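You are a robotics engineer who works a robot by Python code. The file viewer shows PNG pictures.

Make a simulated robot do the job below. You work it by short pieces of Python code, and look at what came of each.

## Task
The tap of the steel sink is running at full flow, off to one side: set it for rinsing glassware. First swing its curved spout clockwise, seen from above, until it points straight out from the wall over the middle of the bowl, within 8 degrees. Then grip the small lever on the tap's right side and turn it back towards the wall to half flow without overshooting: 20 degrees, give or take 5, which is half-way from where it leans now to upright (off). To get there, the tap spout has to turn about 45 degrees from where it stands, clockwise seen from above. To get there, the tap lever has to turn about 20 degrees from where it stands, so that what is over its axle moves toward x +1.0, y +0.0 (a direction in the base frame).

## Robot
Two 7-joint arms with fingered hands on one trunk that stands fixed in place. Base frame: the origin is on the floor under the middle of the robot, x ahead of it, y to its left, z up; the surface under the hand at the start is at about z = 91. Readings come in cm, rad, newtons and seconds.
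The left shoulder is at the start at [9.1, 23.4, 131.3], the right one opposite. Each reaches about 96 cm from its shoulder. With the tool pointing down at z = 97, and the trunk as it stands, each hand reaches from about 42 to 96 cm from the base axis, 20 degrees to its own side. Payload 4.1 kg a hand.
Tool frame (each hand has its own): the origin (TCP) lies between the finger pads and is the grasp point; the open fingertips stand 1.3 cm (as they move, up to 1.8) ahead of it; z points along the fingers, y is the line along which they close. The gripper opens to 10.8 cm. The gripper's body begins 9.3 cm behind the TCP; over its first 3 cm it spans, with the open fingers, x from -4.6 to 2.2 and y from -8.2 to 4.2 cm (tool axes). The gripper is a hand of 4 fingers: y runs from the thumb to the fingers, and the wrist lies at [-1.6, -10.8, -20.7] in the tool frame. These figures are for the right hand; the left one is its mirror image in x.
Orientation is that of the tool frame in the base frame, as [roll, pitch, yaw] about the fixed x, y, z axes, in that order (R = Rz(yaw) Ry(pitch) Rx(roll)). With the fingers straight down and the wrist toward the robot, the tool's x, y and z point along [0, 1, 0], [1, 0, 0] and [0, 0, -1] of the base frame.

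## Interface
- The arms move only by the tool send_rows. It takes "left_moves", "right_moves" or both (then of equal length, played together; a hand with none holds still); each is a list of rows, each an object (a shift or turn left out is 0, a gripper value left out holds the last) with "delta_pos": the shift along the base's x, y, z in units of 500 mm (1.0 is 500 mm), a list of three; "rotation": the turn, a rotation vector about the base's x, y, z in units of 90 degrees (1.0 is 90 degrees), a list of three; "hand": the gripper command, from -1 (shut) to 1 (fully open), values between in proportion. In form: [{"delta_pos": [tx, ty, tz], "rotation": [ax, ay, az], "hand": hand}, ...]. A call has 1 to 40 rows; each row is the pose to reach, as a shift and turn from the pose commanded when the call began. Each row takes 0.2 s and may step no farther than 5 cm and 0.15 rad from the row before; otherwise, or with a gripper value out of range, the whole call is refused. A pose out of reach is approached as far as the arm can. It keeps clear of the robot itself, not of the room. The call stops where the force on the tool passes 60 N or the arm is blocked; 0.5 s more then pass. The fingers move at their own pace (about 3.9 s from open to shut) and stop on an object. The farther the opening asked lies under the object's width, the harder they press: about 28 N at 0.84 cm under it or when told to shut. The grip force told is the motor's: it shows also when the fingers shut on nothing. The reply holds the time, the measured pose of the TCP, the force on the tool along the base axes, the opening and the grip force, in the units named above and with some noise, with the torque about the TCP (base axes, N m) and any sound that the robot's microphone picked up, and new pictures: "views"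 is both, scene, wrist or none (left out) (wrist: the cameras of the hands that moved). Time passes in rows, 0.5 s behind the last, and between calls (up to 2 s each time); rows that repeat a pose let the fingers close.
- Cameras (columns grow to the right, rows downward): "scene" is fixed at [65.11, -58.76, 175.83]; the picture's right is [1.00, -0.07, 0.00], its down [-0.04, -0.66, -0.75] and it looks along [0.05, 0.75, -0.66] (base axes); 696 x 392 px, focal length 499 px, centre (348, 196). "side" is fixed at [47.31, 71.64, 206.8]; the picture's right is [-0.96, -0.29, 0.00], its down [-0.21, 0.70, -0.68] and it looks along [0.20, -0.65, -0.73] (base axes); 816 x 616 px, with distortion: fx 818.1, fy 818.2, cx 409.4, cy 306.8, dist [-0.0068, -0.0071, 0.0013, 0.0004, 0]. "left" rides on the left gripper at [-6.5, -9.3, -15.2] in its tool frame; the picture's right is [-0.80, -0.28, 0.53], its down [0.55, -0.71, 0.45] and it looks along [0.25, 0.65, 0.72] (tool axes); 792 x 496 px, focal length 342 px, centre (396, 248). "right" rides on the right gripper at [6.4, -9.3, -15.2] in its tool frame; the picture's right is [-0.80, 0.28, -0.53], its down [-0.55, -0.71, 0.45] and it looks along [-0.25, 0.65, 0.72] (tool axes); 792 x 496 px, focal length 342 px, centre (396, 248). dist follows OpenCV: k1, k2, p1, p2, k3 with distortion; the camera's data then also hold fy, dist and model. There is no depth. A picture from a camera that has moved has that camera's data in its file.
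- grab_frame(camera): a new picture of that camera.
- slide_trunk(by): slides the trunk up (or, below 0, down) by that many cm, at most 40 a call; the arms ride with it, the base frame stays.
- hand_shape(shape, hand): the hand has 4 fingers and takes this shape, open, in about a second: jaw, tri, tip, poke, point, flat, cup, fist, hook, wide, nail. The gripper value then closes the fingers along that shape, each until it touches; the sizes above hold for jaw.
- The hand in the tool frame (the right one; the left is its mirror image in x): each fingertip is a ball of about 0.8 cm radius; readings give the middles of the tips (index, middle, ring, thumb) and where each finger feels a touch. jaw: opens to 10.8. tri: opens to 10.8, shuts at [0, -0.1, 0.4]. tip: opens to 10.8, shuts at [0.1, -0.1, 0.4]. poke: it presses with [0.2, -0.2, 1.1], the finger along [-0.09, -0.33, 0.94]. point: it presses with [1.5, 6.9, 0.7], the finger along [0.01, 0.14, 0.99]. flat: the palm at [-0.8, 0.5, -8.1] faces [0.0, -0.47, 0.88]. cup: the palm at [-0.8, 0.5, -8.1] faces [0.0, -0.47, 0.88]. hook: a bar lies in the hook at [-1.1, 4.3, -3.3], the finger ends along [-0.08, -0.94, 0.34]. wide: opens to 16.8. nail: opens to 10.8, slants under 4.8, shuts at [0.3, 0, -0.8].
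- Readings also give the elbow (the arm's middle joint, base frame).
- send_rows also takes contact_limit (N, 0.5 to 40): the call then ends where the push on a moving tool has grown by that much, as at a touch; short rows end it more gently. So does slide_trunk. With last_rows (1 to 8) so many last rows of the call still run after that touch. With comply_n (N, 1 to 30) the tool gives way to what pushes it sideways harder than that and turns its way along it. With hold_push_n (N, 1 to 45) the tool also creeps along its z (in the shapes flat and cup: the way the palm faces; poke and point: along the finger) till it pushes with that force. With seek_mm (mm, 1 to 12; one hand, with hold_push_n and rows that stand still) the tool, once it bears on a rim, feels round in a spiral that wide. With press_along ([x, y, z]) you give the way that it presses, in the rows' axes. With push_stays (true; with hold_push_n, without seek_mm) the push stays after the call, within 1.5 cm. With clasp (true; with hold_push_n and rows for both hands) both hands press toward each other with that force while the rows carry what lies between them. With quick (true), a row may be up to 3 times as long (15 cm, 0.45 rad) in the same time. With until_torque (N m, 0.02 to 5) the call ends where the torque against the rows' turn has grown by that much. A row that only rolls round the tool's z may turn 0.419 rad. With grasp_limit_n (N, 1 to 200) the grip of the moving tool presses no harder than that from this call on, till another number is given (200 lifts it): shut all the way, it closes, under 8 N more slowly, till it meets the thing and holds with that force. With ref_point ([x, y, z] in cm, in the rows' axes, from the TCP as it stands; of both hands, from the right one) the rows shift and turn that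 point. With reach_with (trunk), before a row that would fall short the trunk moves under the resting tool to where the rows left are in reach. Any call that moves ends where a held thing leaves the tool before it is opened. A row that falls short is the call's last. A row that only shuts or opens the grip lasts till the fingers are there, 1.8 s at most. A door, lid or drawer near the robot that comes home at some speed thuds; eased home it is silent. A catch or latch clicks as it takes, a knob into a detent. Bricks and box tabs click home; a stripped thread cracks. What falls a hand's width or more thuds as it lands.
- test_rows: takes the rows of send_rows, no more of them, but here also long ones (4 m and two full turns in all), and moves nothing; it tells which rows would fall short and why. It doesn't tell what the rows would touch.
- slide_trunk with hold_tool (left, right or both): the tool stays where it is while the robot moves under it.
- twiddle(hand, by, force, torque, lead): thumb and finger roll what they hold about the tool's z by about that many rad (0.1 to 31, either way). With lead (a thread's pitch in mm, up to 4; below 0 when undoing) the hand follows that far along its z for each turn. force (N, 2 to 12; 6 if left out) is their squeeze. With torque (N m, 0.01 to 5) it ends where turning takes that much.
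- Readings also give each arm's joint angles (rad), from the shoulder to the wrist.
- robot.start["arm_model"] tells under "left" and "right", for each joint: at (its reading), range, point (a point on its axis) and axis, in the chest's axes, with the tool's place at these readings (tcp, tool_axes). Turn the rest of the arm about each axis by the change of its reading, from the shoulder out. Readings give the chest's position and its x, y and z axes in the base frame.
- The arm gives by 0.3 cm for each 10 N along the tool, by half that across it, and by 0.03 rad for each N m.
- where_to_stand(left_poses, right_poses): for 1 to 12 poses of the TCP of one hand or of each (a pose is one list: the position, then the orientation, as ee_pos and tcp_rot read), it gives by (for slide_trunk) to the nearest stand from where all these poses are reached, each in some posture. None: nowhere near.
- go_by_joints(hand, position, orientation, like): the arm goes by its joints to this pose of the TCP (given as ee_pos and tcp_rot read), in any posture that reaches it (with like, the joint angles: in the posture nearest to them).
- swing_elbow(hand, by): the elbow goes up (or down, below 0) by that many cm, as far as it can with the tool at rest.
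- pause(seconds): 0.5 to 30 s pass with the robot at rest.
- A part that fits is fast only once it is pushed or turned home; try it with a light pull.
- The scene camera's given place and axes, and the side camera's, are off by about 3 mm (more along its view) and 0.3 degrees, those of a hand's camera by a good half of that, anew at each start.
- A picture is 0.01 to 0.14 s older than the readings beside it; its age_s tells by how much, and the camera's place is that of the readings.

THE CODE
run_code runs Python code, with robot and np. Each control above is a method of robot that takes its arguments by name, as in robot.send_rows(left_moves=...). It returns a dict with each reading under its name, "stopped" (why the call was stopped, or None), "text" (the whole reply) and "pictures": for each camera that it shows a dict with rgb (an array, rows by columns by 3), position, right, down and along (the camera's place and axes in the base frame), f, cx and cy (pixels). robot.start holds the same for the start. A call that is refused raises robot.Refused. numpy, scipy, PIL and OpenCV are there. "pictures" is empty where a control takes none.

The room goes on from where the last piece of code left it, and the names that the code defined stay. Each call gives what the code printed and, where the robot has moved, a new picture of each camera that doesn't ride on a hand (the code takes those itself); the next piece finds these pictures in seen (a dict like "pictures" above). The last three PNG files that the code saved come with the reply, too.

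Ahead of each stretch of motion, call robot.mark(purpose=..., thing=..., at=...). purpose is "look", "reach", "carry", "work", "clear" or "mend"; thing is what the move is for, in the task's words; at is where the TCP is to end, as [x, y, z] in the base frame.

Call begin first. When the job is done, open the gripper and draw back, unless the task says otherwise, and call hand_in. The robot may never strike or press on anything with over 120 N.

Request:
begin()

```text
The code runs in /workdir/runs/start0.
clock: 0.0
left_ee_pos: [60.28, 28.46, 135.91]
left_tcp_rot: [-3.14, 0.0, 1.571]
left_force: [-0.3, -0.3, 0.1]
left_wrist_torque: [0.02, 0.03, 0.02]
left_finger_gap: 10.75
left_grip_force: 0.1
left_shape: jaw
left_fingertips: [[-0.88, 6.07, 0.36], [0.94, 6.15, 0.39], [2.8, 6.18, 0.04], [0.72, -6.09, 0.24]]
left_joint angles: [1.344, 1.269, -0.606, 2.08, 1.393, -1.744, 1.042]
left_elbow: [32.2, 53.58, 137.47]
right_ee_pos: [60.22, -30.29, 128.0]
right_tcp_rot: [-3.141, -0.001, 1.571]
right_force: [1.2, 0.3, 0.1]
right_wrist_torque: [0.01, 0.0, -0.01]
right_finger_gap: 10.75
right_grip_force: 0.0
right_shape: jaw
right_fingertips: [[0.93, 6.06, 0.4], [-1.05, 6.21, 0.42], [-2.76, 6.13, -0.07], [-0.72, -6.08, 0.24]]
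right_joint angles: [1.094, 1.288, -0.541, 2.185, 1.267, -1.653, 1.042]
right_elbow: [29.97, -55.69, 132.48]
trunk travel left (down, up): [-80.4, 13.6]
chest position: [0.54, 0.06, 129.76]
chest axes: [[1.0, -0.0004, -0.0039], [0.0004, 1.0, 0.0001], [0.0039, -0.0001, 1.0]]
at 0 s; pictures: scene, side
```

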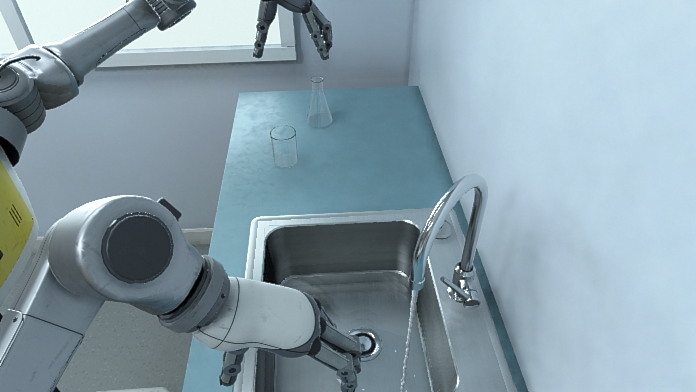

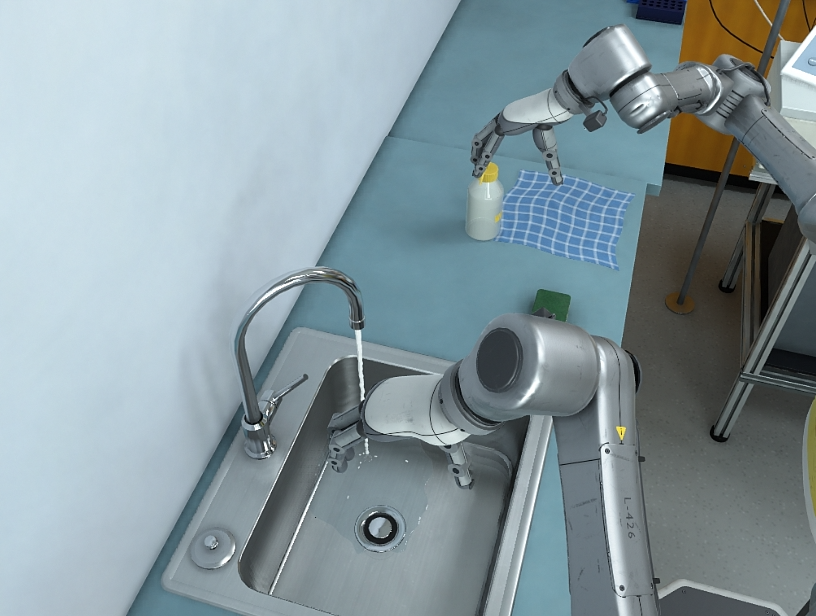

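```python
from PIL import Image
import cv2
print(robot.start.keys())
P={}
for c in ['scene','side','left','right']:
    r=robot.grab_frame(camera=c)
    P[c]=r['pictures'][c]
    print(c,{k:v for k,v in P[c].items() if k!='rgb'})
    Image.fromarray(P[c]['rgb']).save(f'{c}0.png')
def crop(p,box,s,name):
    im=Image.fromarray(p['rgb']).crop(box); im=im.resize((im.width*s,im.height*s),Image.BICUBIC); im.save(name)
crop(P['scene'],(390,160,520,330),6,'c1.png')
print(robot.start['arm_model'])
```

```text
dict_keys(['stopped', 'text', 'clock', 'left_ee_pos', 'left_tcp_rot', 'left_force', 'left_wrist_torque', 'left_finger_gap', 'left_grip_force', 'left_shape', 'left_fingertips', 'left_joint angles', 'left_elbow', 'right_ee_pos', 'right_tcp_rot', 'right_force', 'right_wrist_torque', 'right_finger_gap', 'right_grip_force', 'right_shape', 'right_fingertips', 'right_joint angles', 'right_elbow', 'trunk travel left (down, up)', 'chest position', 'chest axes', 'pictures', 'arm_model'])
scene {'position': array([ 65.11, -58.76, 175.83]), 'right': array([ 0.9977, -0.0673,  0.    ]), 'down': array([-0.0443, -0.6556, -0.7538]), 'along': array([ 0.0508,  0.7521, -0.6571]), 'f': 499.3, 'cx': 348.0, 'cy': 196.0, 'age_s': 0.105}
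side {'position': array([ 47.31,  71.64, 206.8 ]), 'right': array([-0.958 , -0.2869,  0.    ]), 'down': array([-0.2096,  0.7   , -0.6827]), 'along': array([ 0.1959, -0.654 , -0.7307]), 'f': 818.1, 'cx': 409.4, 'cy': 306.8, 'fy': 818.2, 'dist': array([-0.0068, -0.0071,  0.0013,  0.0004,  0.    ]), 'model': 'radial', 'age_s': 0.105}
left {'position': array([ 51.07,  21.81, 151.1 ]), 'right': array([-0.2842, -0.7975, -0.5322]), 'down': array([-0.7052,  0.55  , -0.4474]), 'along': array([ 0.6495,  0.2483, -0.7187]), 'f': 342.4, 'cx': 396.0, 'cy': 248.0, 'age_s': 0.013}
right {'position': array([ 50.99, -23.81, 143.28]), 'right': array([ 0.2832, -0.7982,  0.5318]), 'down': array([-0.707 , -0.5484, -0.4465]), 'along': array([ 0.6481, -0.2495, -0.7196]), 'f': 342.4, 'cx': 396.0, 'cy': 248.0, 'age_s': 0.045}
{'left': {'at': [1.34321, 1.26868, -0.6065, 2.08096, 1.39242, -1.74323, 1.04283], 'range': [[-1.15192, 2.96706], [-0.40143, 2.56563], [-2.56563, 2.56563], [0.03491, 2.51327], [-2.86234, 2.86234], [-2.00713, 2.00713], [-3.00197, 3.00197]], 'point': [[6.5, 16.58, 0.05], [8.61, 23.44, 1.67], [14.94, 32.92, 3.09], [31.74, 53.42, 8.2], [37.3, 45.9, 14.04], [48.29, 30.08, 27.28], [51.63, 30.08, 22.91]], 'axis': [[0.0012, -0.9554, -0.2954], [0.2221, -0.2878, 0.9316], [-0.5513, -0.8251, -0.1235], [0.5343, -0.2354, -0.8119], [-0.29, 0.8511, -0.4376], [-0.6866, -0.5036, -0.5244], [-0.607, 0.0002, 0.7947]], 'slides': [False, False, False, False, False, False, False], 'tcp': [59.25, 28.46, 6.66], 'tool_axes': [[0.0003, 1.0, 0.0], [1.0, -0.0003, 0.0066], [0.0066, 0.0, -1.0]]}, 'right': {'at': [1.09519, 1.28718, -0.54123, 2.18515, 1.26728, -1.65335, 1.04231], 'range': [[-1.15192, 2.96706], [-0.40143, 2.56563], [-2.56563, 2.56563], [0.03491, 2.51327], [-2.86234, 2.86234], [-2.00713, 2.00713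], [-3.00197, 3.00197]], 'point': [[6.5, -16.55, 0.06], [8.42, -23.56, 1.19], [14.05, -33.57, 1.28], [29.62, -55.56, 2.93], [35.97, -47.92, 7.7], [48.29, -31.88, 19.43], [51.62, -31.88, 15.06]], 'axis': [[-0.0012, -0.9553, 0.2956], [-0.4546, -0.2628, -0.851], [0.4898, -0.8718, 0.0076], [-0.4034, -0.2189, 0.8885], [0.3492, 0.8606, 0.3706], [0.6866, -0.5042, 0.5239], [0.6068, 0.0003, -0.7949]], 'slides': [False, False, False, False, False, False, False], 'tcp': [59.24, -30.26, -1.19], 'tool_axes': [[-0.0003, 1.0, 0.0002], [1.0, 0.0003, 0.0062], [0.0062, 0.0002, -1.0]]}}
at 0 s; pictures: left0.png, right0.png, c1.png
```

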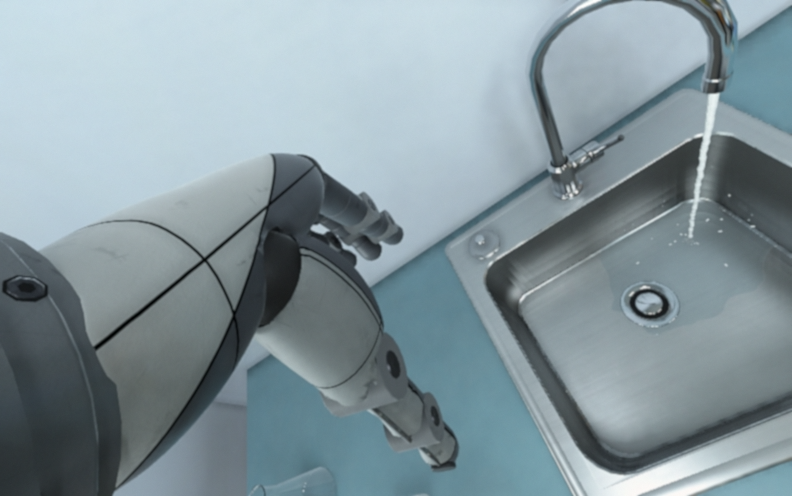

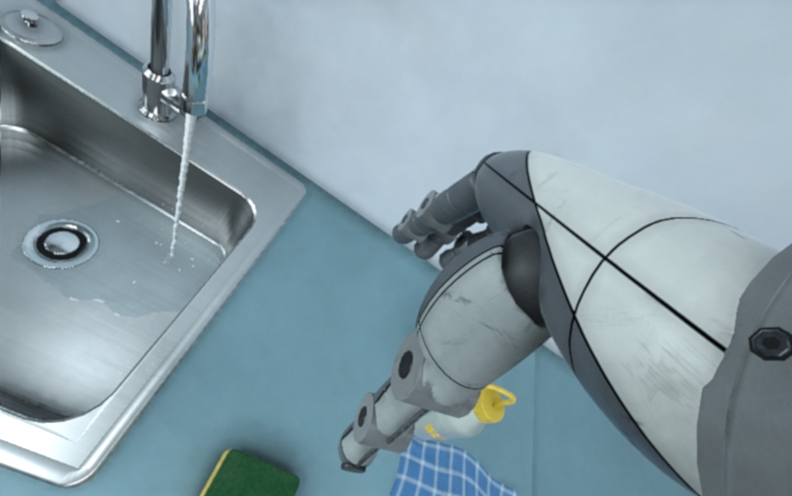

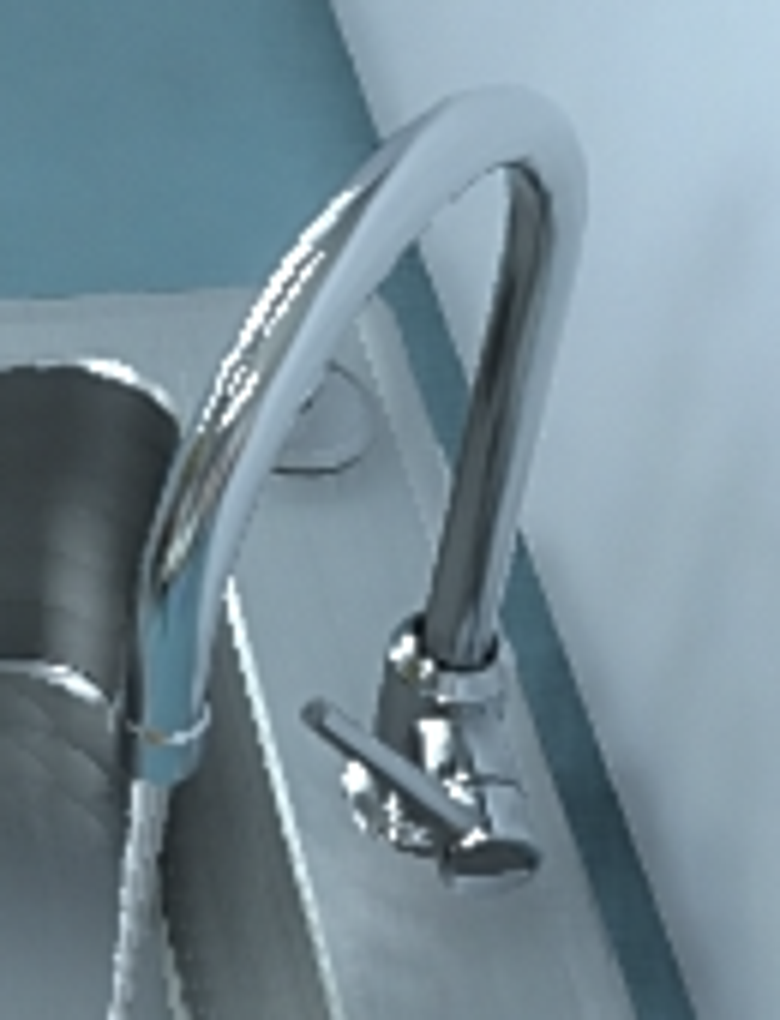

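```python
from PIL import ImageDraw
def crop(p,box,s,name,grid=10,pts=None):
    im=Image.fromarray(p['rgb']).crop(box); im=im.resize((im.width*s,im.height*s),Image.BICUBIC)
    d=ImageDraw.Draw(im)
    if grid:
        for x in range((box[0]//grid+1)*grid,box[2],grid):
            X=(x-box[0]+.5)*s; d.line([X,0,X,8],fill='red'); d.text((X+2,8),str(x),fill='red')
        for y in range((box[1]//grid+1)*grid,box[3],grid):
            Y=(y-box[1]+.5)*s; d.line([0,Y,8,Y],fill='red'); d.text((10,Y-4),str(y),fill='red')
    if pts is not None:
        for q in pts:
            u,v=proj(p,q); X=(u-box[0]+.5)*s; Y=(v-box[1]+.5)*s
            d.ellipse([X-2,Y-2,X+2,Y+2],fill='red')
    if name: im.save(name)
    return im
def proj(p,q):
    d=np.array(q,float)-p['position']; x=d@p['right']/(d@p['along']); y=d@p['down']/(d@p['along'])
    if 'dist' in p:
        k1,k2,p1,p2,k3=p['dist']; r2=x*x+y*y; f=1+k1*r2+k2*r2*r2+k3*r2**3
        x,y=x*f+2*p1*x*y+p2*(r2+2*x*x), y*f+p1*(r2+2*y*y)+2*p2*x*y
    return np.array([p['cx']+p['f']*x,p['cy']+p.get('fy',p['f'])*y])
def ray(p,uv):
    x=(uv[0]-p['cx'])/p['f']; y=(uv[1]-p['cy'])/p.get('fy',p['f'])
    if 'dist' in p:
        x,y=cv2.undistortPoints(np.array([[[x,y]]],float),np.eye(3),p['dist'])[0,0]
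    d=p['along']+x*p['right']+y*p['down']; return d/np.linalg.norm(d)
from scipy.optimize import least_squares
def tri(obs):
    f=lambda q: np.concatenate([proj(p,q)-np.array(uv) for p,uv in obs])
    r=least_squares(f,[80,0,100]); return r.x.round(2), r.fun.round(1)
def onz(p,uv,z):
    d=ray(p,uv); return p['position']+d*(z-p['position'][2])/d[2]
crop(P['side'],(220,255,380,470),5,'c1.png')
crop(P['left'],(520,0,750,210),5,'c2.png')
crop(P['right'],(120,0,240,140),7,'c3.png')
```

```text
at 0 s; pictures: c1.png, c2.png, c3.png
```

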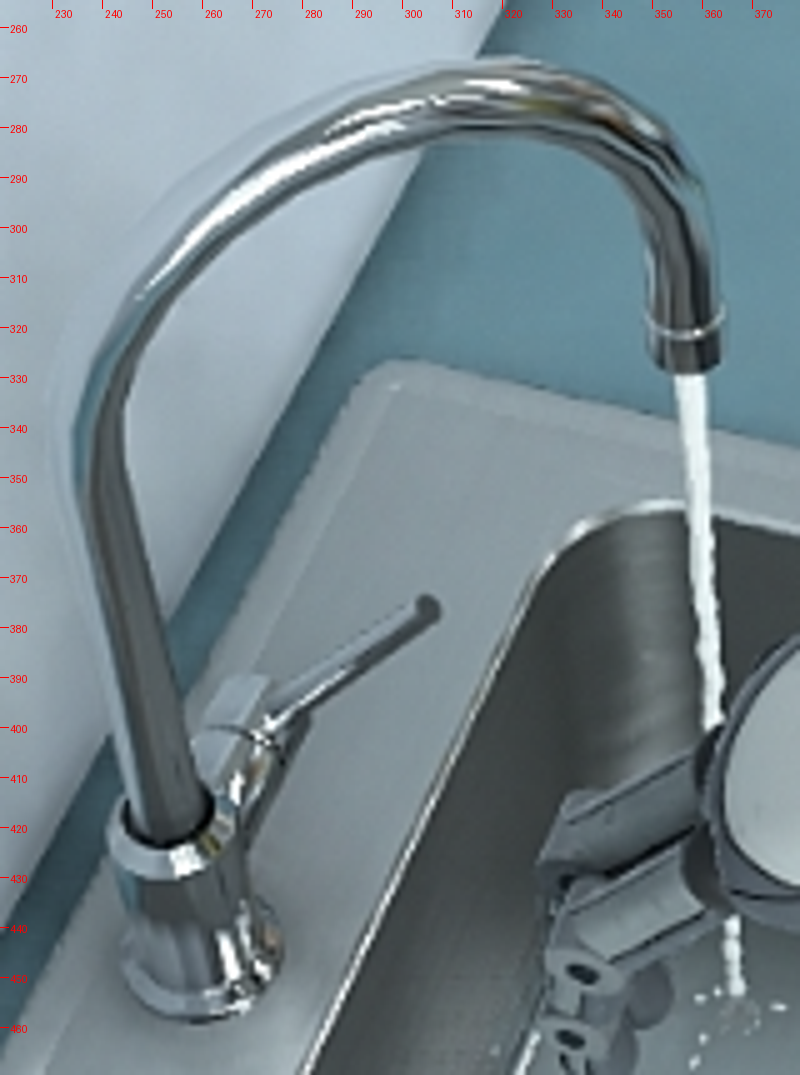

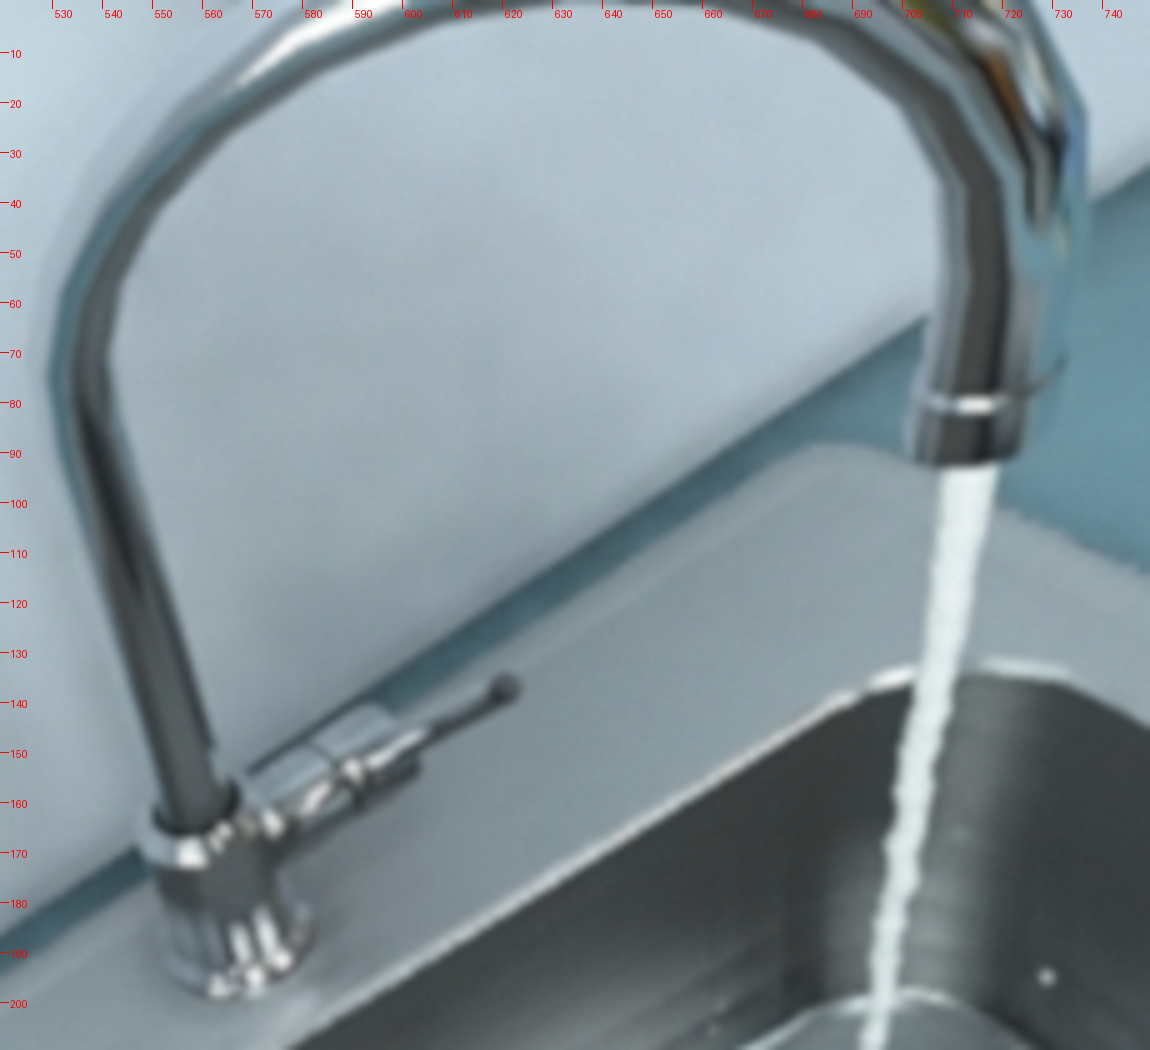

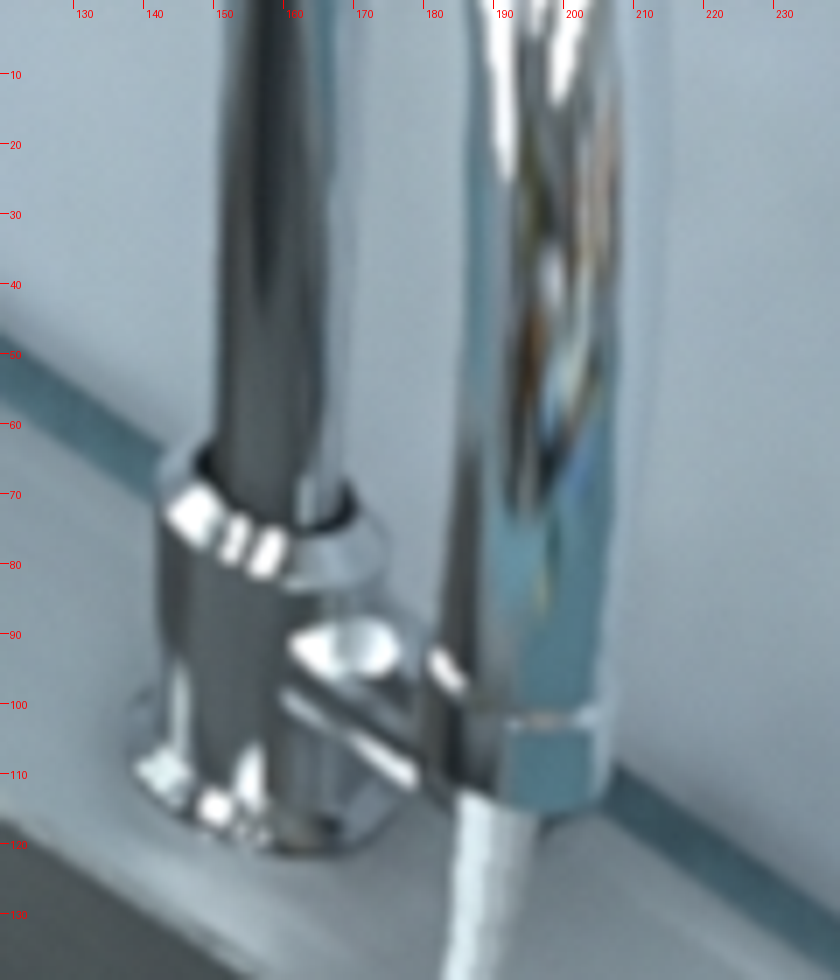

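```python
S,D,L,R=P['scene'],P['side'],P['left'],P['right']
print('tip',tri([(S,(442.2,278.2)),(D,(305.1,376.1)),(L,(620.5,137.1))]))
print('collar',tri([(S,(465.5,266.2)),(D,(253.1,417.9)),(L,(558.5,161.1)),(R,(158.8,68.8))]))
print('nozzle',tri([(S,(417.5,279.2)),(D,(356.5,318.1)),(L,(717.5,76.5)),(R,(193.8,96.6))]))
print('drain',tri([(S,(362,344)),(D,(380,527)),(L,(649,303)),(R,(61,242))]))
print('lever root',tri([(S,(469,299)),(D,(274,399)),(L,(594,150))]))
crop(S,(430,250,495,320),14,'c1.png',5)
crop(D,(235,365,320,465),11,'c2.png',5)
crop(L,(540,125,635,205),11,'c3.png',5)
```

```text
tip (array([ 86.26,  -1.07, 104.29]), array([-0.2,  0.6,  0.8, -0.6, -1.1,  0. ]))
collar (array([92.79,  5.96, 99.77]), array([-1.5, -2. ,  0.8, -0.6, -2.3,  0.4,  1.6,  1.5]))
nozzle (array([ 79.24,  -7.54, 113.41]), array([-3.2, -3.3,  1.9, -0.7, -2.8, -0.6,  2.3,  2.3]))
drain (array([72.23,  5.82, 74.82]), array([-2.1, -3. ,  1.1, -0.1, -2.1,  0.2,  2.4,  1.7]))
lever root (array([92.53, -0.44, 96.78]), array([-0.6,  0.4, -0.4, -1.1, -0.5,  0.7]))
at 0 s; pictures: c1.png, c2.png, c3.png
```

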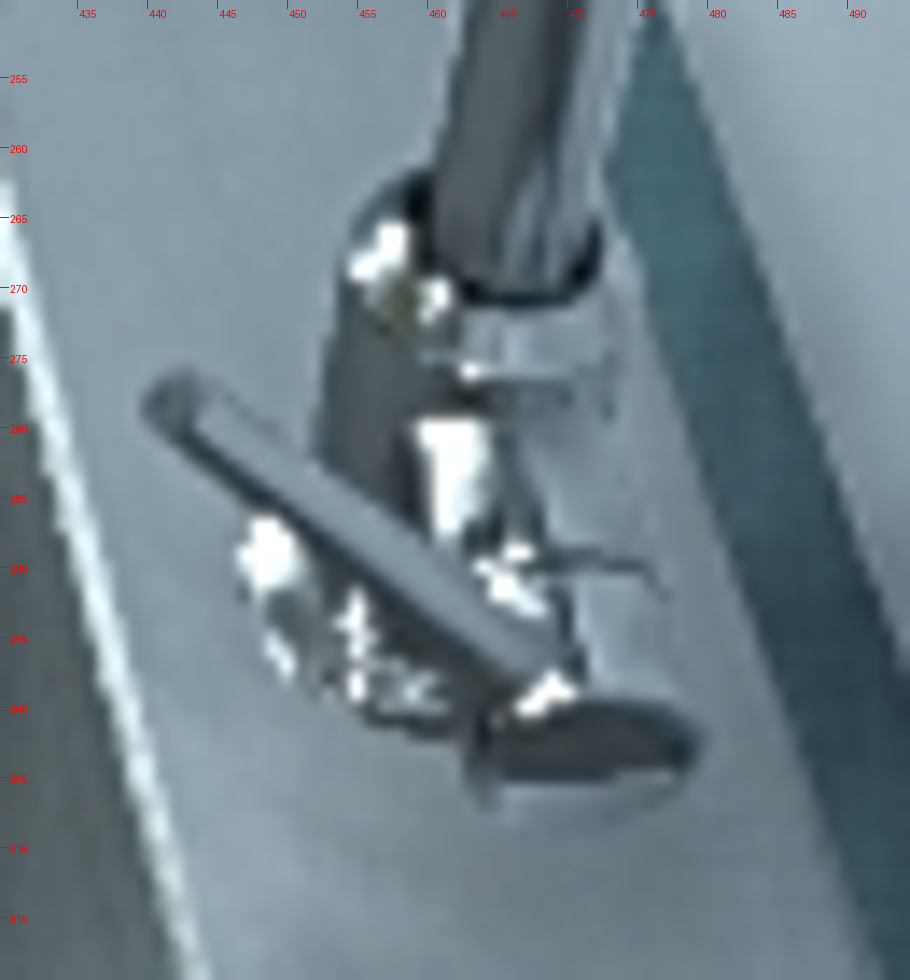

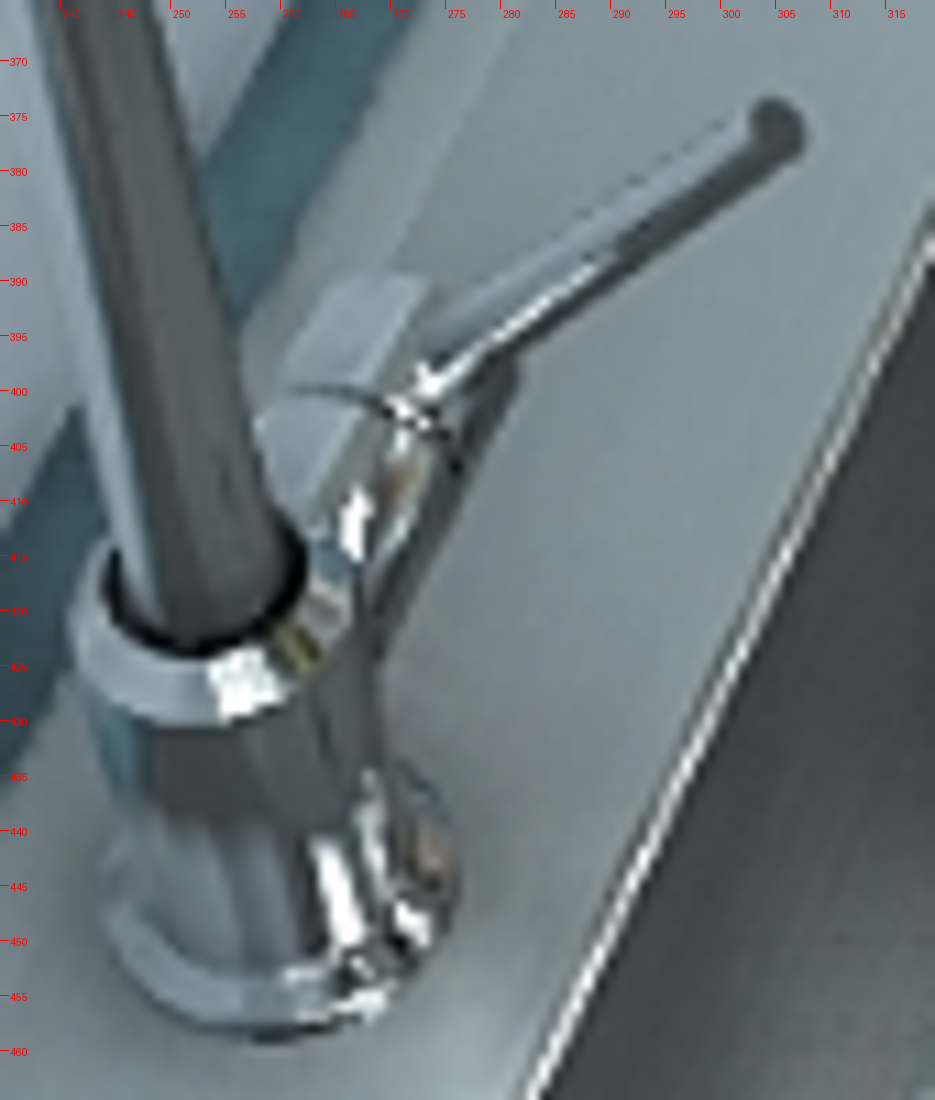

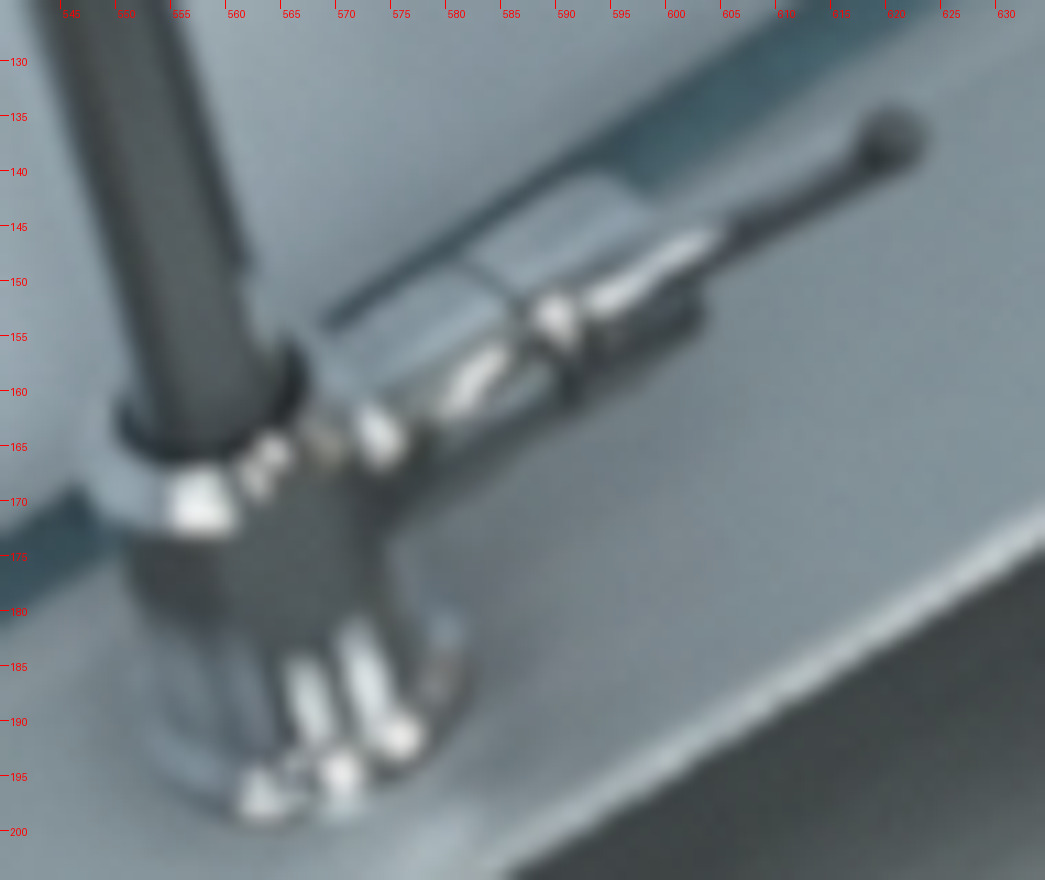

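```python
from scipy.spatial.transform import Rotation as Rot
st=robot.start
def toolR(r,h): return Rot.from_euler('xyz',r[h+'_tcp_rot']).as_matrix()
def tips(r,h): return np.array(r[h+'_ee_pos'])+np.array(r[h+'_fingertips'])@toolR(r,h).T
def mosaic(ims,name,cols=4):
    w=max(i.width for i in ims); h=max(i.height for i in ims)
    rows=(len(ims)+cols-1)//cols
    M=Image.new('RGB',(w*min(cols,len(ims)),h*rows))
    for k,i in enumerate(ims): M.paste(i,((k%cols)*w,(k//cols)*h))
    M.save(name)
def around(p,q,half,s,pts=None,grid=10):
    u,v=proj(p,q).round().astype(int); return crop(p,(u-half,v-half,u+half,v+half),s,None,grid,pts)
plug,_=tri([(D,(211,541)),(L,(479,240)),(R,(29,15))]); print(plug,_)
mosaic([around(p,[72.2,5.8,74.8],30,9) for p in (S,D,L,R)],'c1.png',2)
mosaic([around(p,plug,30,9) for p in (S,D,L,R)],'c2.png',2)
tl,tr=tips(st,'left'),tips(st,'right')
mosaic([crop(S,(240,0,350,80),5,None,10,tl),crop(D,(460,110,570,195),5,None,10,tr),crop(D,(320,410,490,500),3,None,10,tl),crop(S,(210,330,370,392),3,None,10,tr)],'c3.png',2)
```

```text
[92.02 24.88 94.17] [ 0.7 -0.1 -1.7 -0.6 -0.1  0.6]
at 0 s; pictures: c1.png, c2.png, c3.png
```

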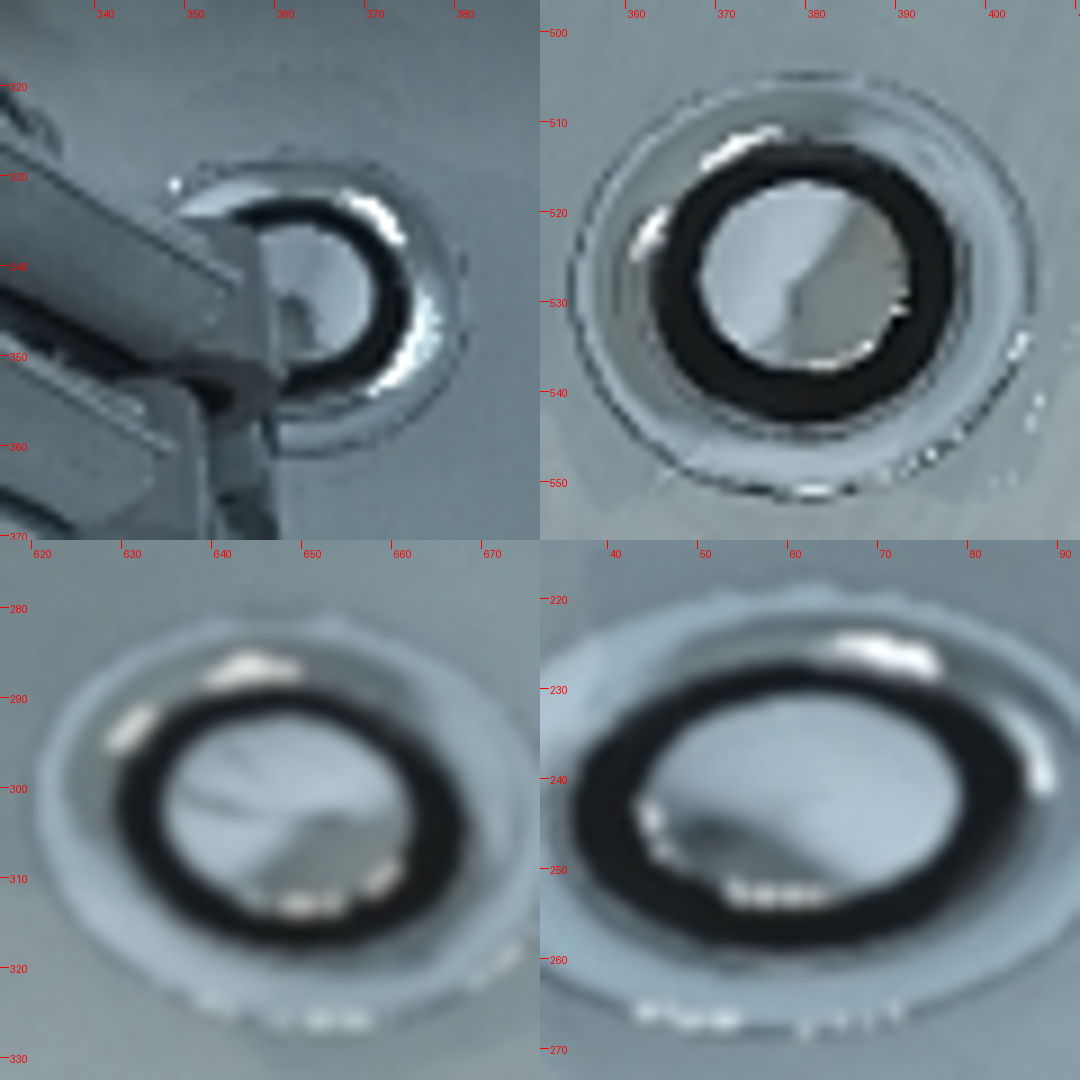

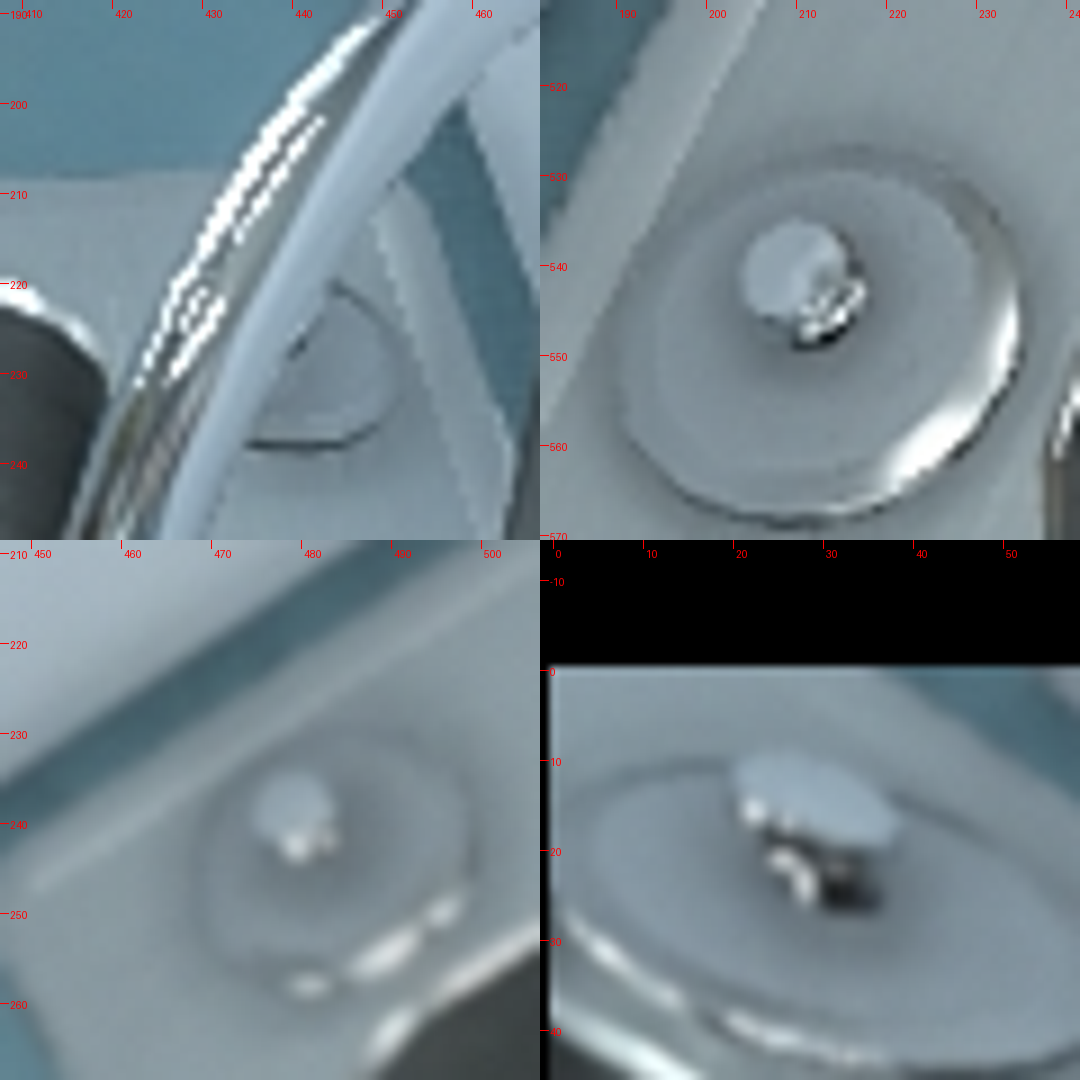

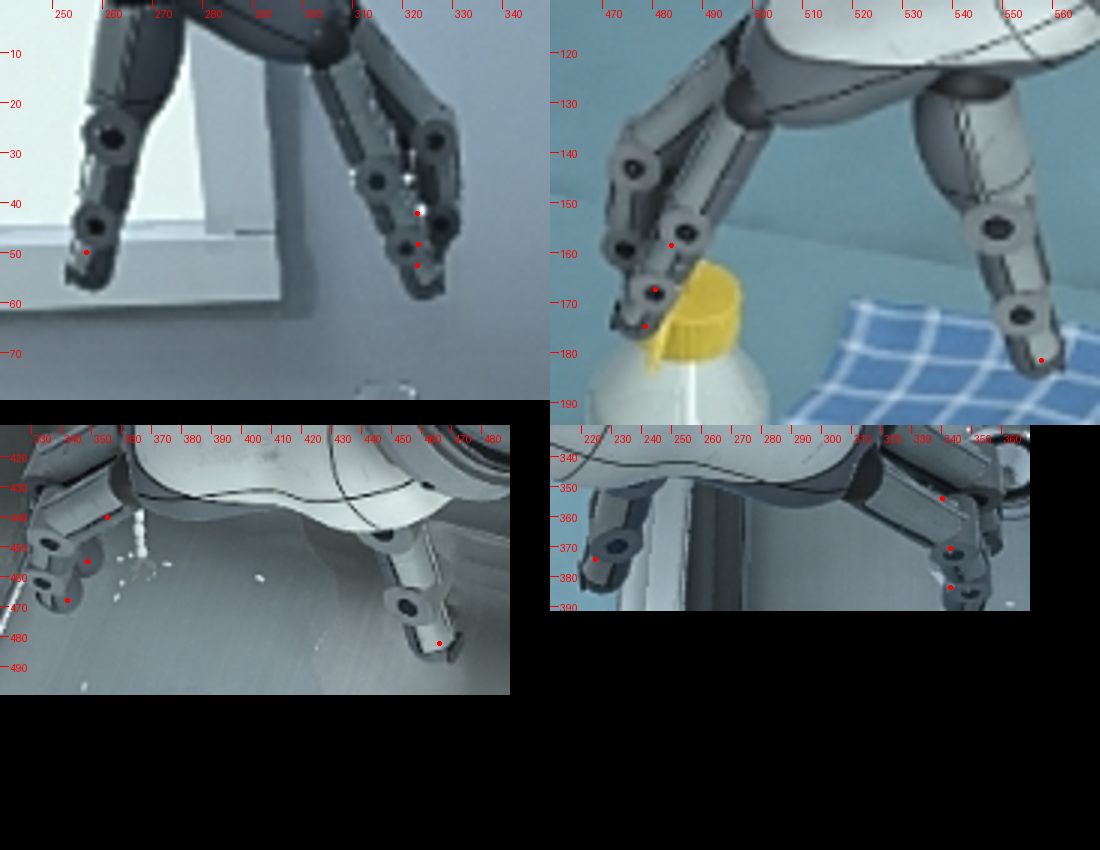

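```python
def adj(p,x):
    q=dict(p); A=np.stack([p['right'],p['down'],p['along']],1)
    A2=A@Rot.from_rotvec(np.radians(x[3:6])).as_matrix()
    q['position']=p['position']+A@x[:3]; q['right'],q['down'],q['along']=A2.T
    q['cx']=p['cx']-.5; q['cy']=p['cy']-.5
    return q
names=['scene','side','left','right']
obs={'tip':[('scene',S,(442.0,278.2)),('side',D,(305.1,376.1)),('left',L,(620.4,137.1))],
'collar':[('scene',S,(465.4,266.0)),('side',D,(253.1,417.3)),('left',L,(558.6,160.8)),('right',R,(158.8,68.8))],
'nozzle':[('scene',S,(417.5,279.2)),('side',D,(356.5,317.6)),('left',L,(717.8,75.8)),('right',R,(193.8,96.6))],
'drain':[('scene',S,(362.2,343.2)),('side',D,(379.7,527.8)),('left',L,(648.8,303.3)),('right',R,(61.2,243))],
'plug':[('side',D,(209.8,540.6)),('left',L,(479.2,238.5)),('right',R,(29.2,14.2))]}
known=[('scene',S,tl[3],(257.5,53.2)),('scene',S,tr[3],(227.2,377.5)),('side',D,tr[3],(556.9,180.5)),('side',D,tl[3],(464.5,481.2))]
def BA(obs,known):
    keys=list(obs); x0=np.concatenate([np.zeros(24)]+[tri([(p,uv) for _,p,uv in obs[k]])[0] for k in keys])
    def f(x):
        C={n:x[6*i:6*i+6] for i,n in enumerate(names)}; r=[]
        for i,n in enumerate(names):
            s=np.array([.3,.3,.5,.3,.3,.3])*(1 if i<2 else .55); r.append(C[n]/s)
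        for j,k in enumerate(keys):
            for n,p,uv in obs[k]: r.append((proj(adj(p,C[n]),x[24+3*j:27+3*j])-uv)/.5)
        for n,p,q,uv in known: r.append((proj(adj(p,C[n]),q)-uv)/1.2)
        return np.concatenate(r)
    s=least_squares(f,x0); x=s.x; cov=np.linalg.inv(s.jac.T@s.jac); sd=np.sqrt(np.diag(cov))
    C={n:x[6*i:6*i+6] for i,n in enumerate(names)}
    for n in names: print(n,C[n].round(2))
    X={k:x[24+3*j:27+3*j] for j,k in enumerate(keys)}
    for j,k in enumerate(keys): print(k,X[k].round(2),sd[24+3*j:27+3*j].round(2))
    print(s.fun[24:].round(1))
    return C,X
C,X=BA(obs,known)
Sa,Da,La,Ra=[adj(P[n],C[n]) for n in names]
d=X['nozzle']-X['collar']; print(np.hypot(*d[:2]),np.degrees(np.arctan2(-d[1],-d[0])))
# wall line
for p,uvs in ((Da,[(130,611),(385,139)]),(Sa,[(418,86),(528,390)]),(La,[(400,266),(780,13)])):
    print([onz(p,uv,91).round(1) for uv in uvs])
# hub end centre on x=collar
for p,uv in ((Sa,(471.2,303.7)),):
    dd=ray(p,uv); 
    for y in (-1,-1.5,-2,-2.5): print(p['position']+dd*(y-p['position'][1])/dd[1])
```

```text
scene [-0.15 -0.28 -0.06  0.13 -0.14  0.19]
side [0.04 0.09 0.13 0.03 0.02 0.06]
left [-0.15 -0.04  0.21 -0.04 -0.15 -0.01]
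right [ 0.04  0.12  0.34  0.02 -0.02 -0.05]
tip [ 86.02  -0.67 104.57] [0.15 0.13 0.19]
collar [92.76  5.93 99.66] [0.17 0.13 0.2 ]
nozzle [ 79.38  -7.52 113.17] [0.12 0.11 0.15]
drain [72.3   5.89 74.45] [0.16 0.14 0.3 ]
plug [92.26 24.79 93.9 ] [0.18 0.15 0.23]
[ 0.6 -0.4 -0.   0.1  0.4  0.2  0.5  0.7  0.  -0.2  0.2  0.2 -0.4 -0.4
 -1.2 -0.7 -0.1  0.3 -0.5 -0.5  0.5  0.6 -0.2  0.4  0.2 -0.2 -0.2  0.4
  0.2 -0.5 -0.2 -0.2 -0.2 -0.3 -0.3  0.4  0.4 -0.5  0.4  0.2 -0.2  0.1
  0.3  0.3]
18.970725885394113 45.1304514129184
[array([99.6, 36.9, 91. ]), array([ 99.4, -83. ,  91. ])]
[array([99.6, 95.4, 91. ]), array([ 99.9, -16.2,  91. ])]
[array([100. ,  43.6,  91. ]), array([ 99.7, -38.6,  91. ])]
[92.58031057 -1.         96.71293439]
[92.3407081  -1.5        97.40172559]
[92.10110563 -2.         98.09051679]
[91.86150317 -2.5        98.77930798]
at 0 s; pictures: none, as the robot has not moved
```

```python
AX=np.array([92.76,5.93,0]); HUB=np.array([92.76,-0.65,96.5])
def sp(phi,a,zc=115.5,r=9.5):
    # phi: spout yaw off straight (deg); a: arc angle from nozzle side
    o=np.array([-np.cos(np.radians(phi)),-np.sin(np.radians(phi)),0])
    return AX+o*(r+r*np.cos(np.radians(a)))+np.array([0,0,zc+r*np.sin(np.radians(a))])
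def lev(th,l): return HUB+l*np.array([-np.sin(np.radians(th)),0,np.cos(np.radians(th))])
pts=[sp(45.1,a) for a in range(0,181,10)]+[lev(40,l) for l in np.linspace(0,10.5,8)]
crop(Da,(220,255,380,470),5,'c1.png',10,pts)
crop(La,(520,0,750,210),4,'c2.png',10,pts)
crop(Sa,(390,160,520,330),6,'c3.png',10,pts)
```

```text
at 0 s; pictures: c1.png, c2.png, c3.png
```

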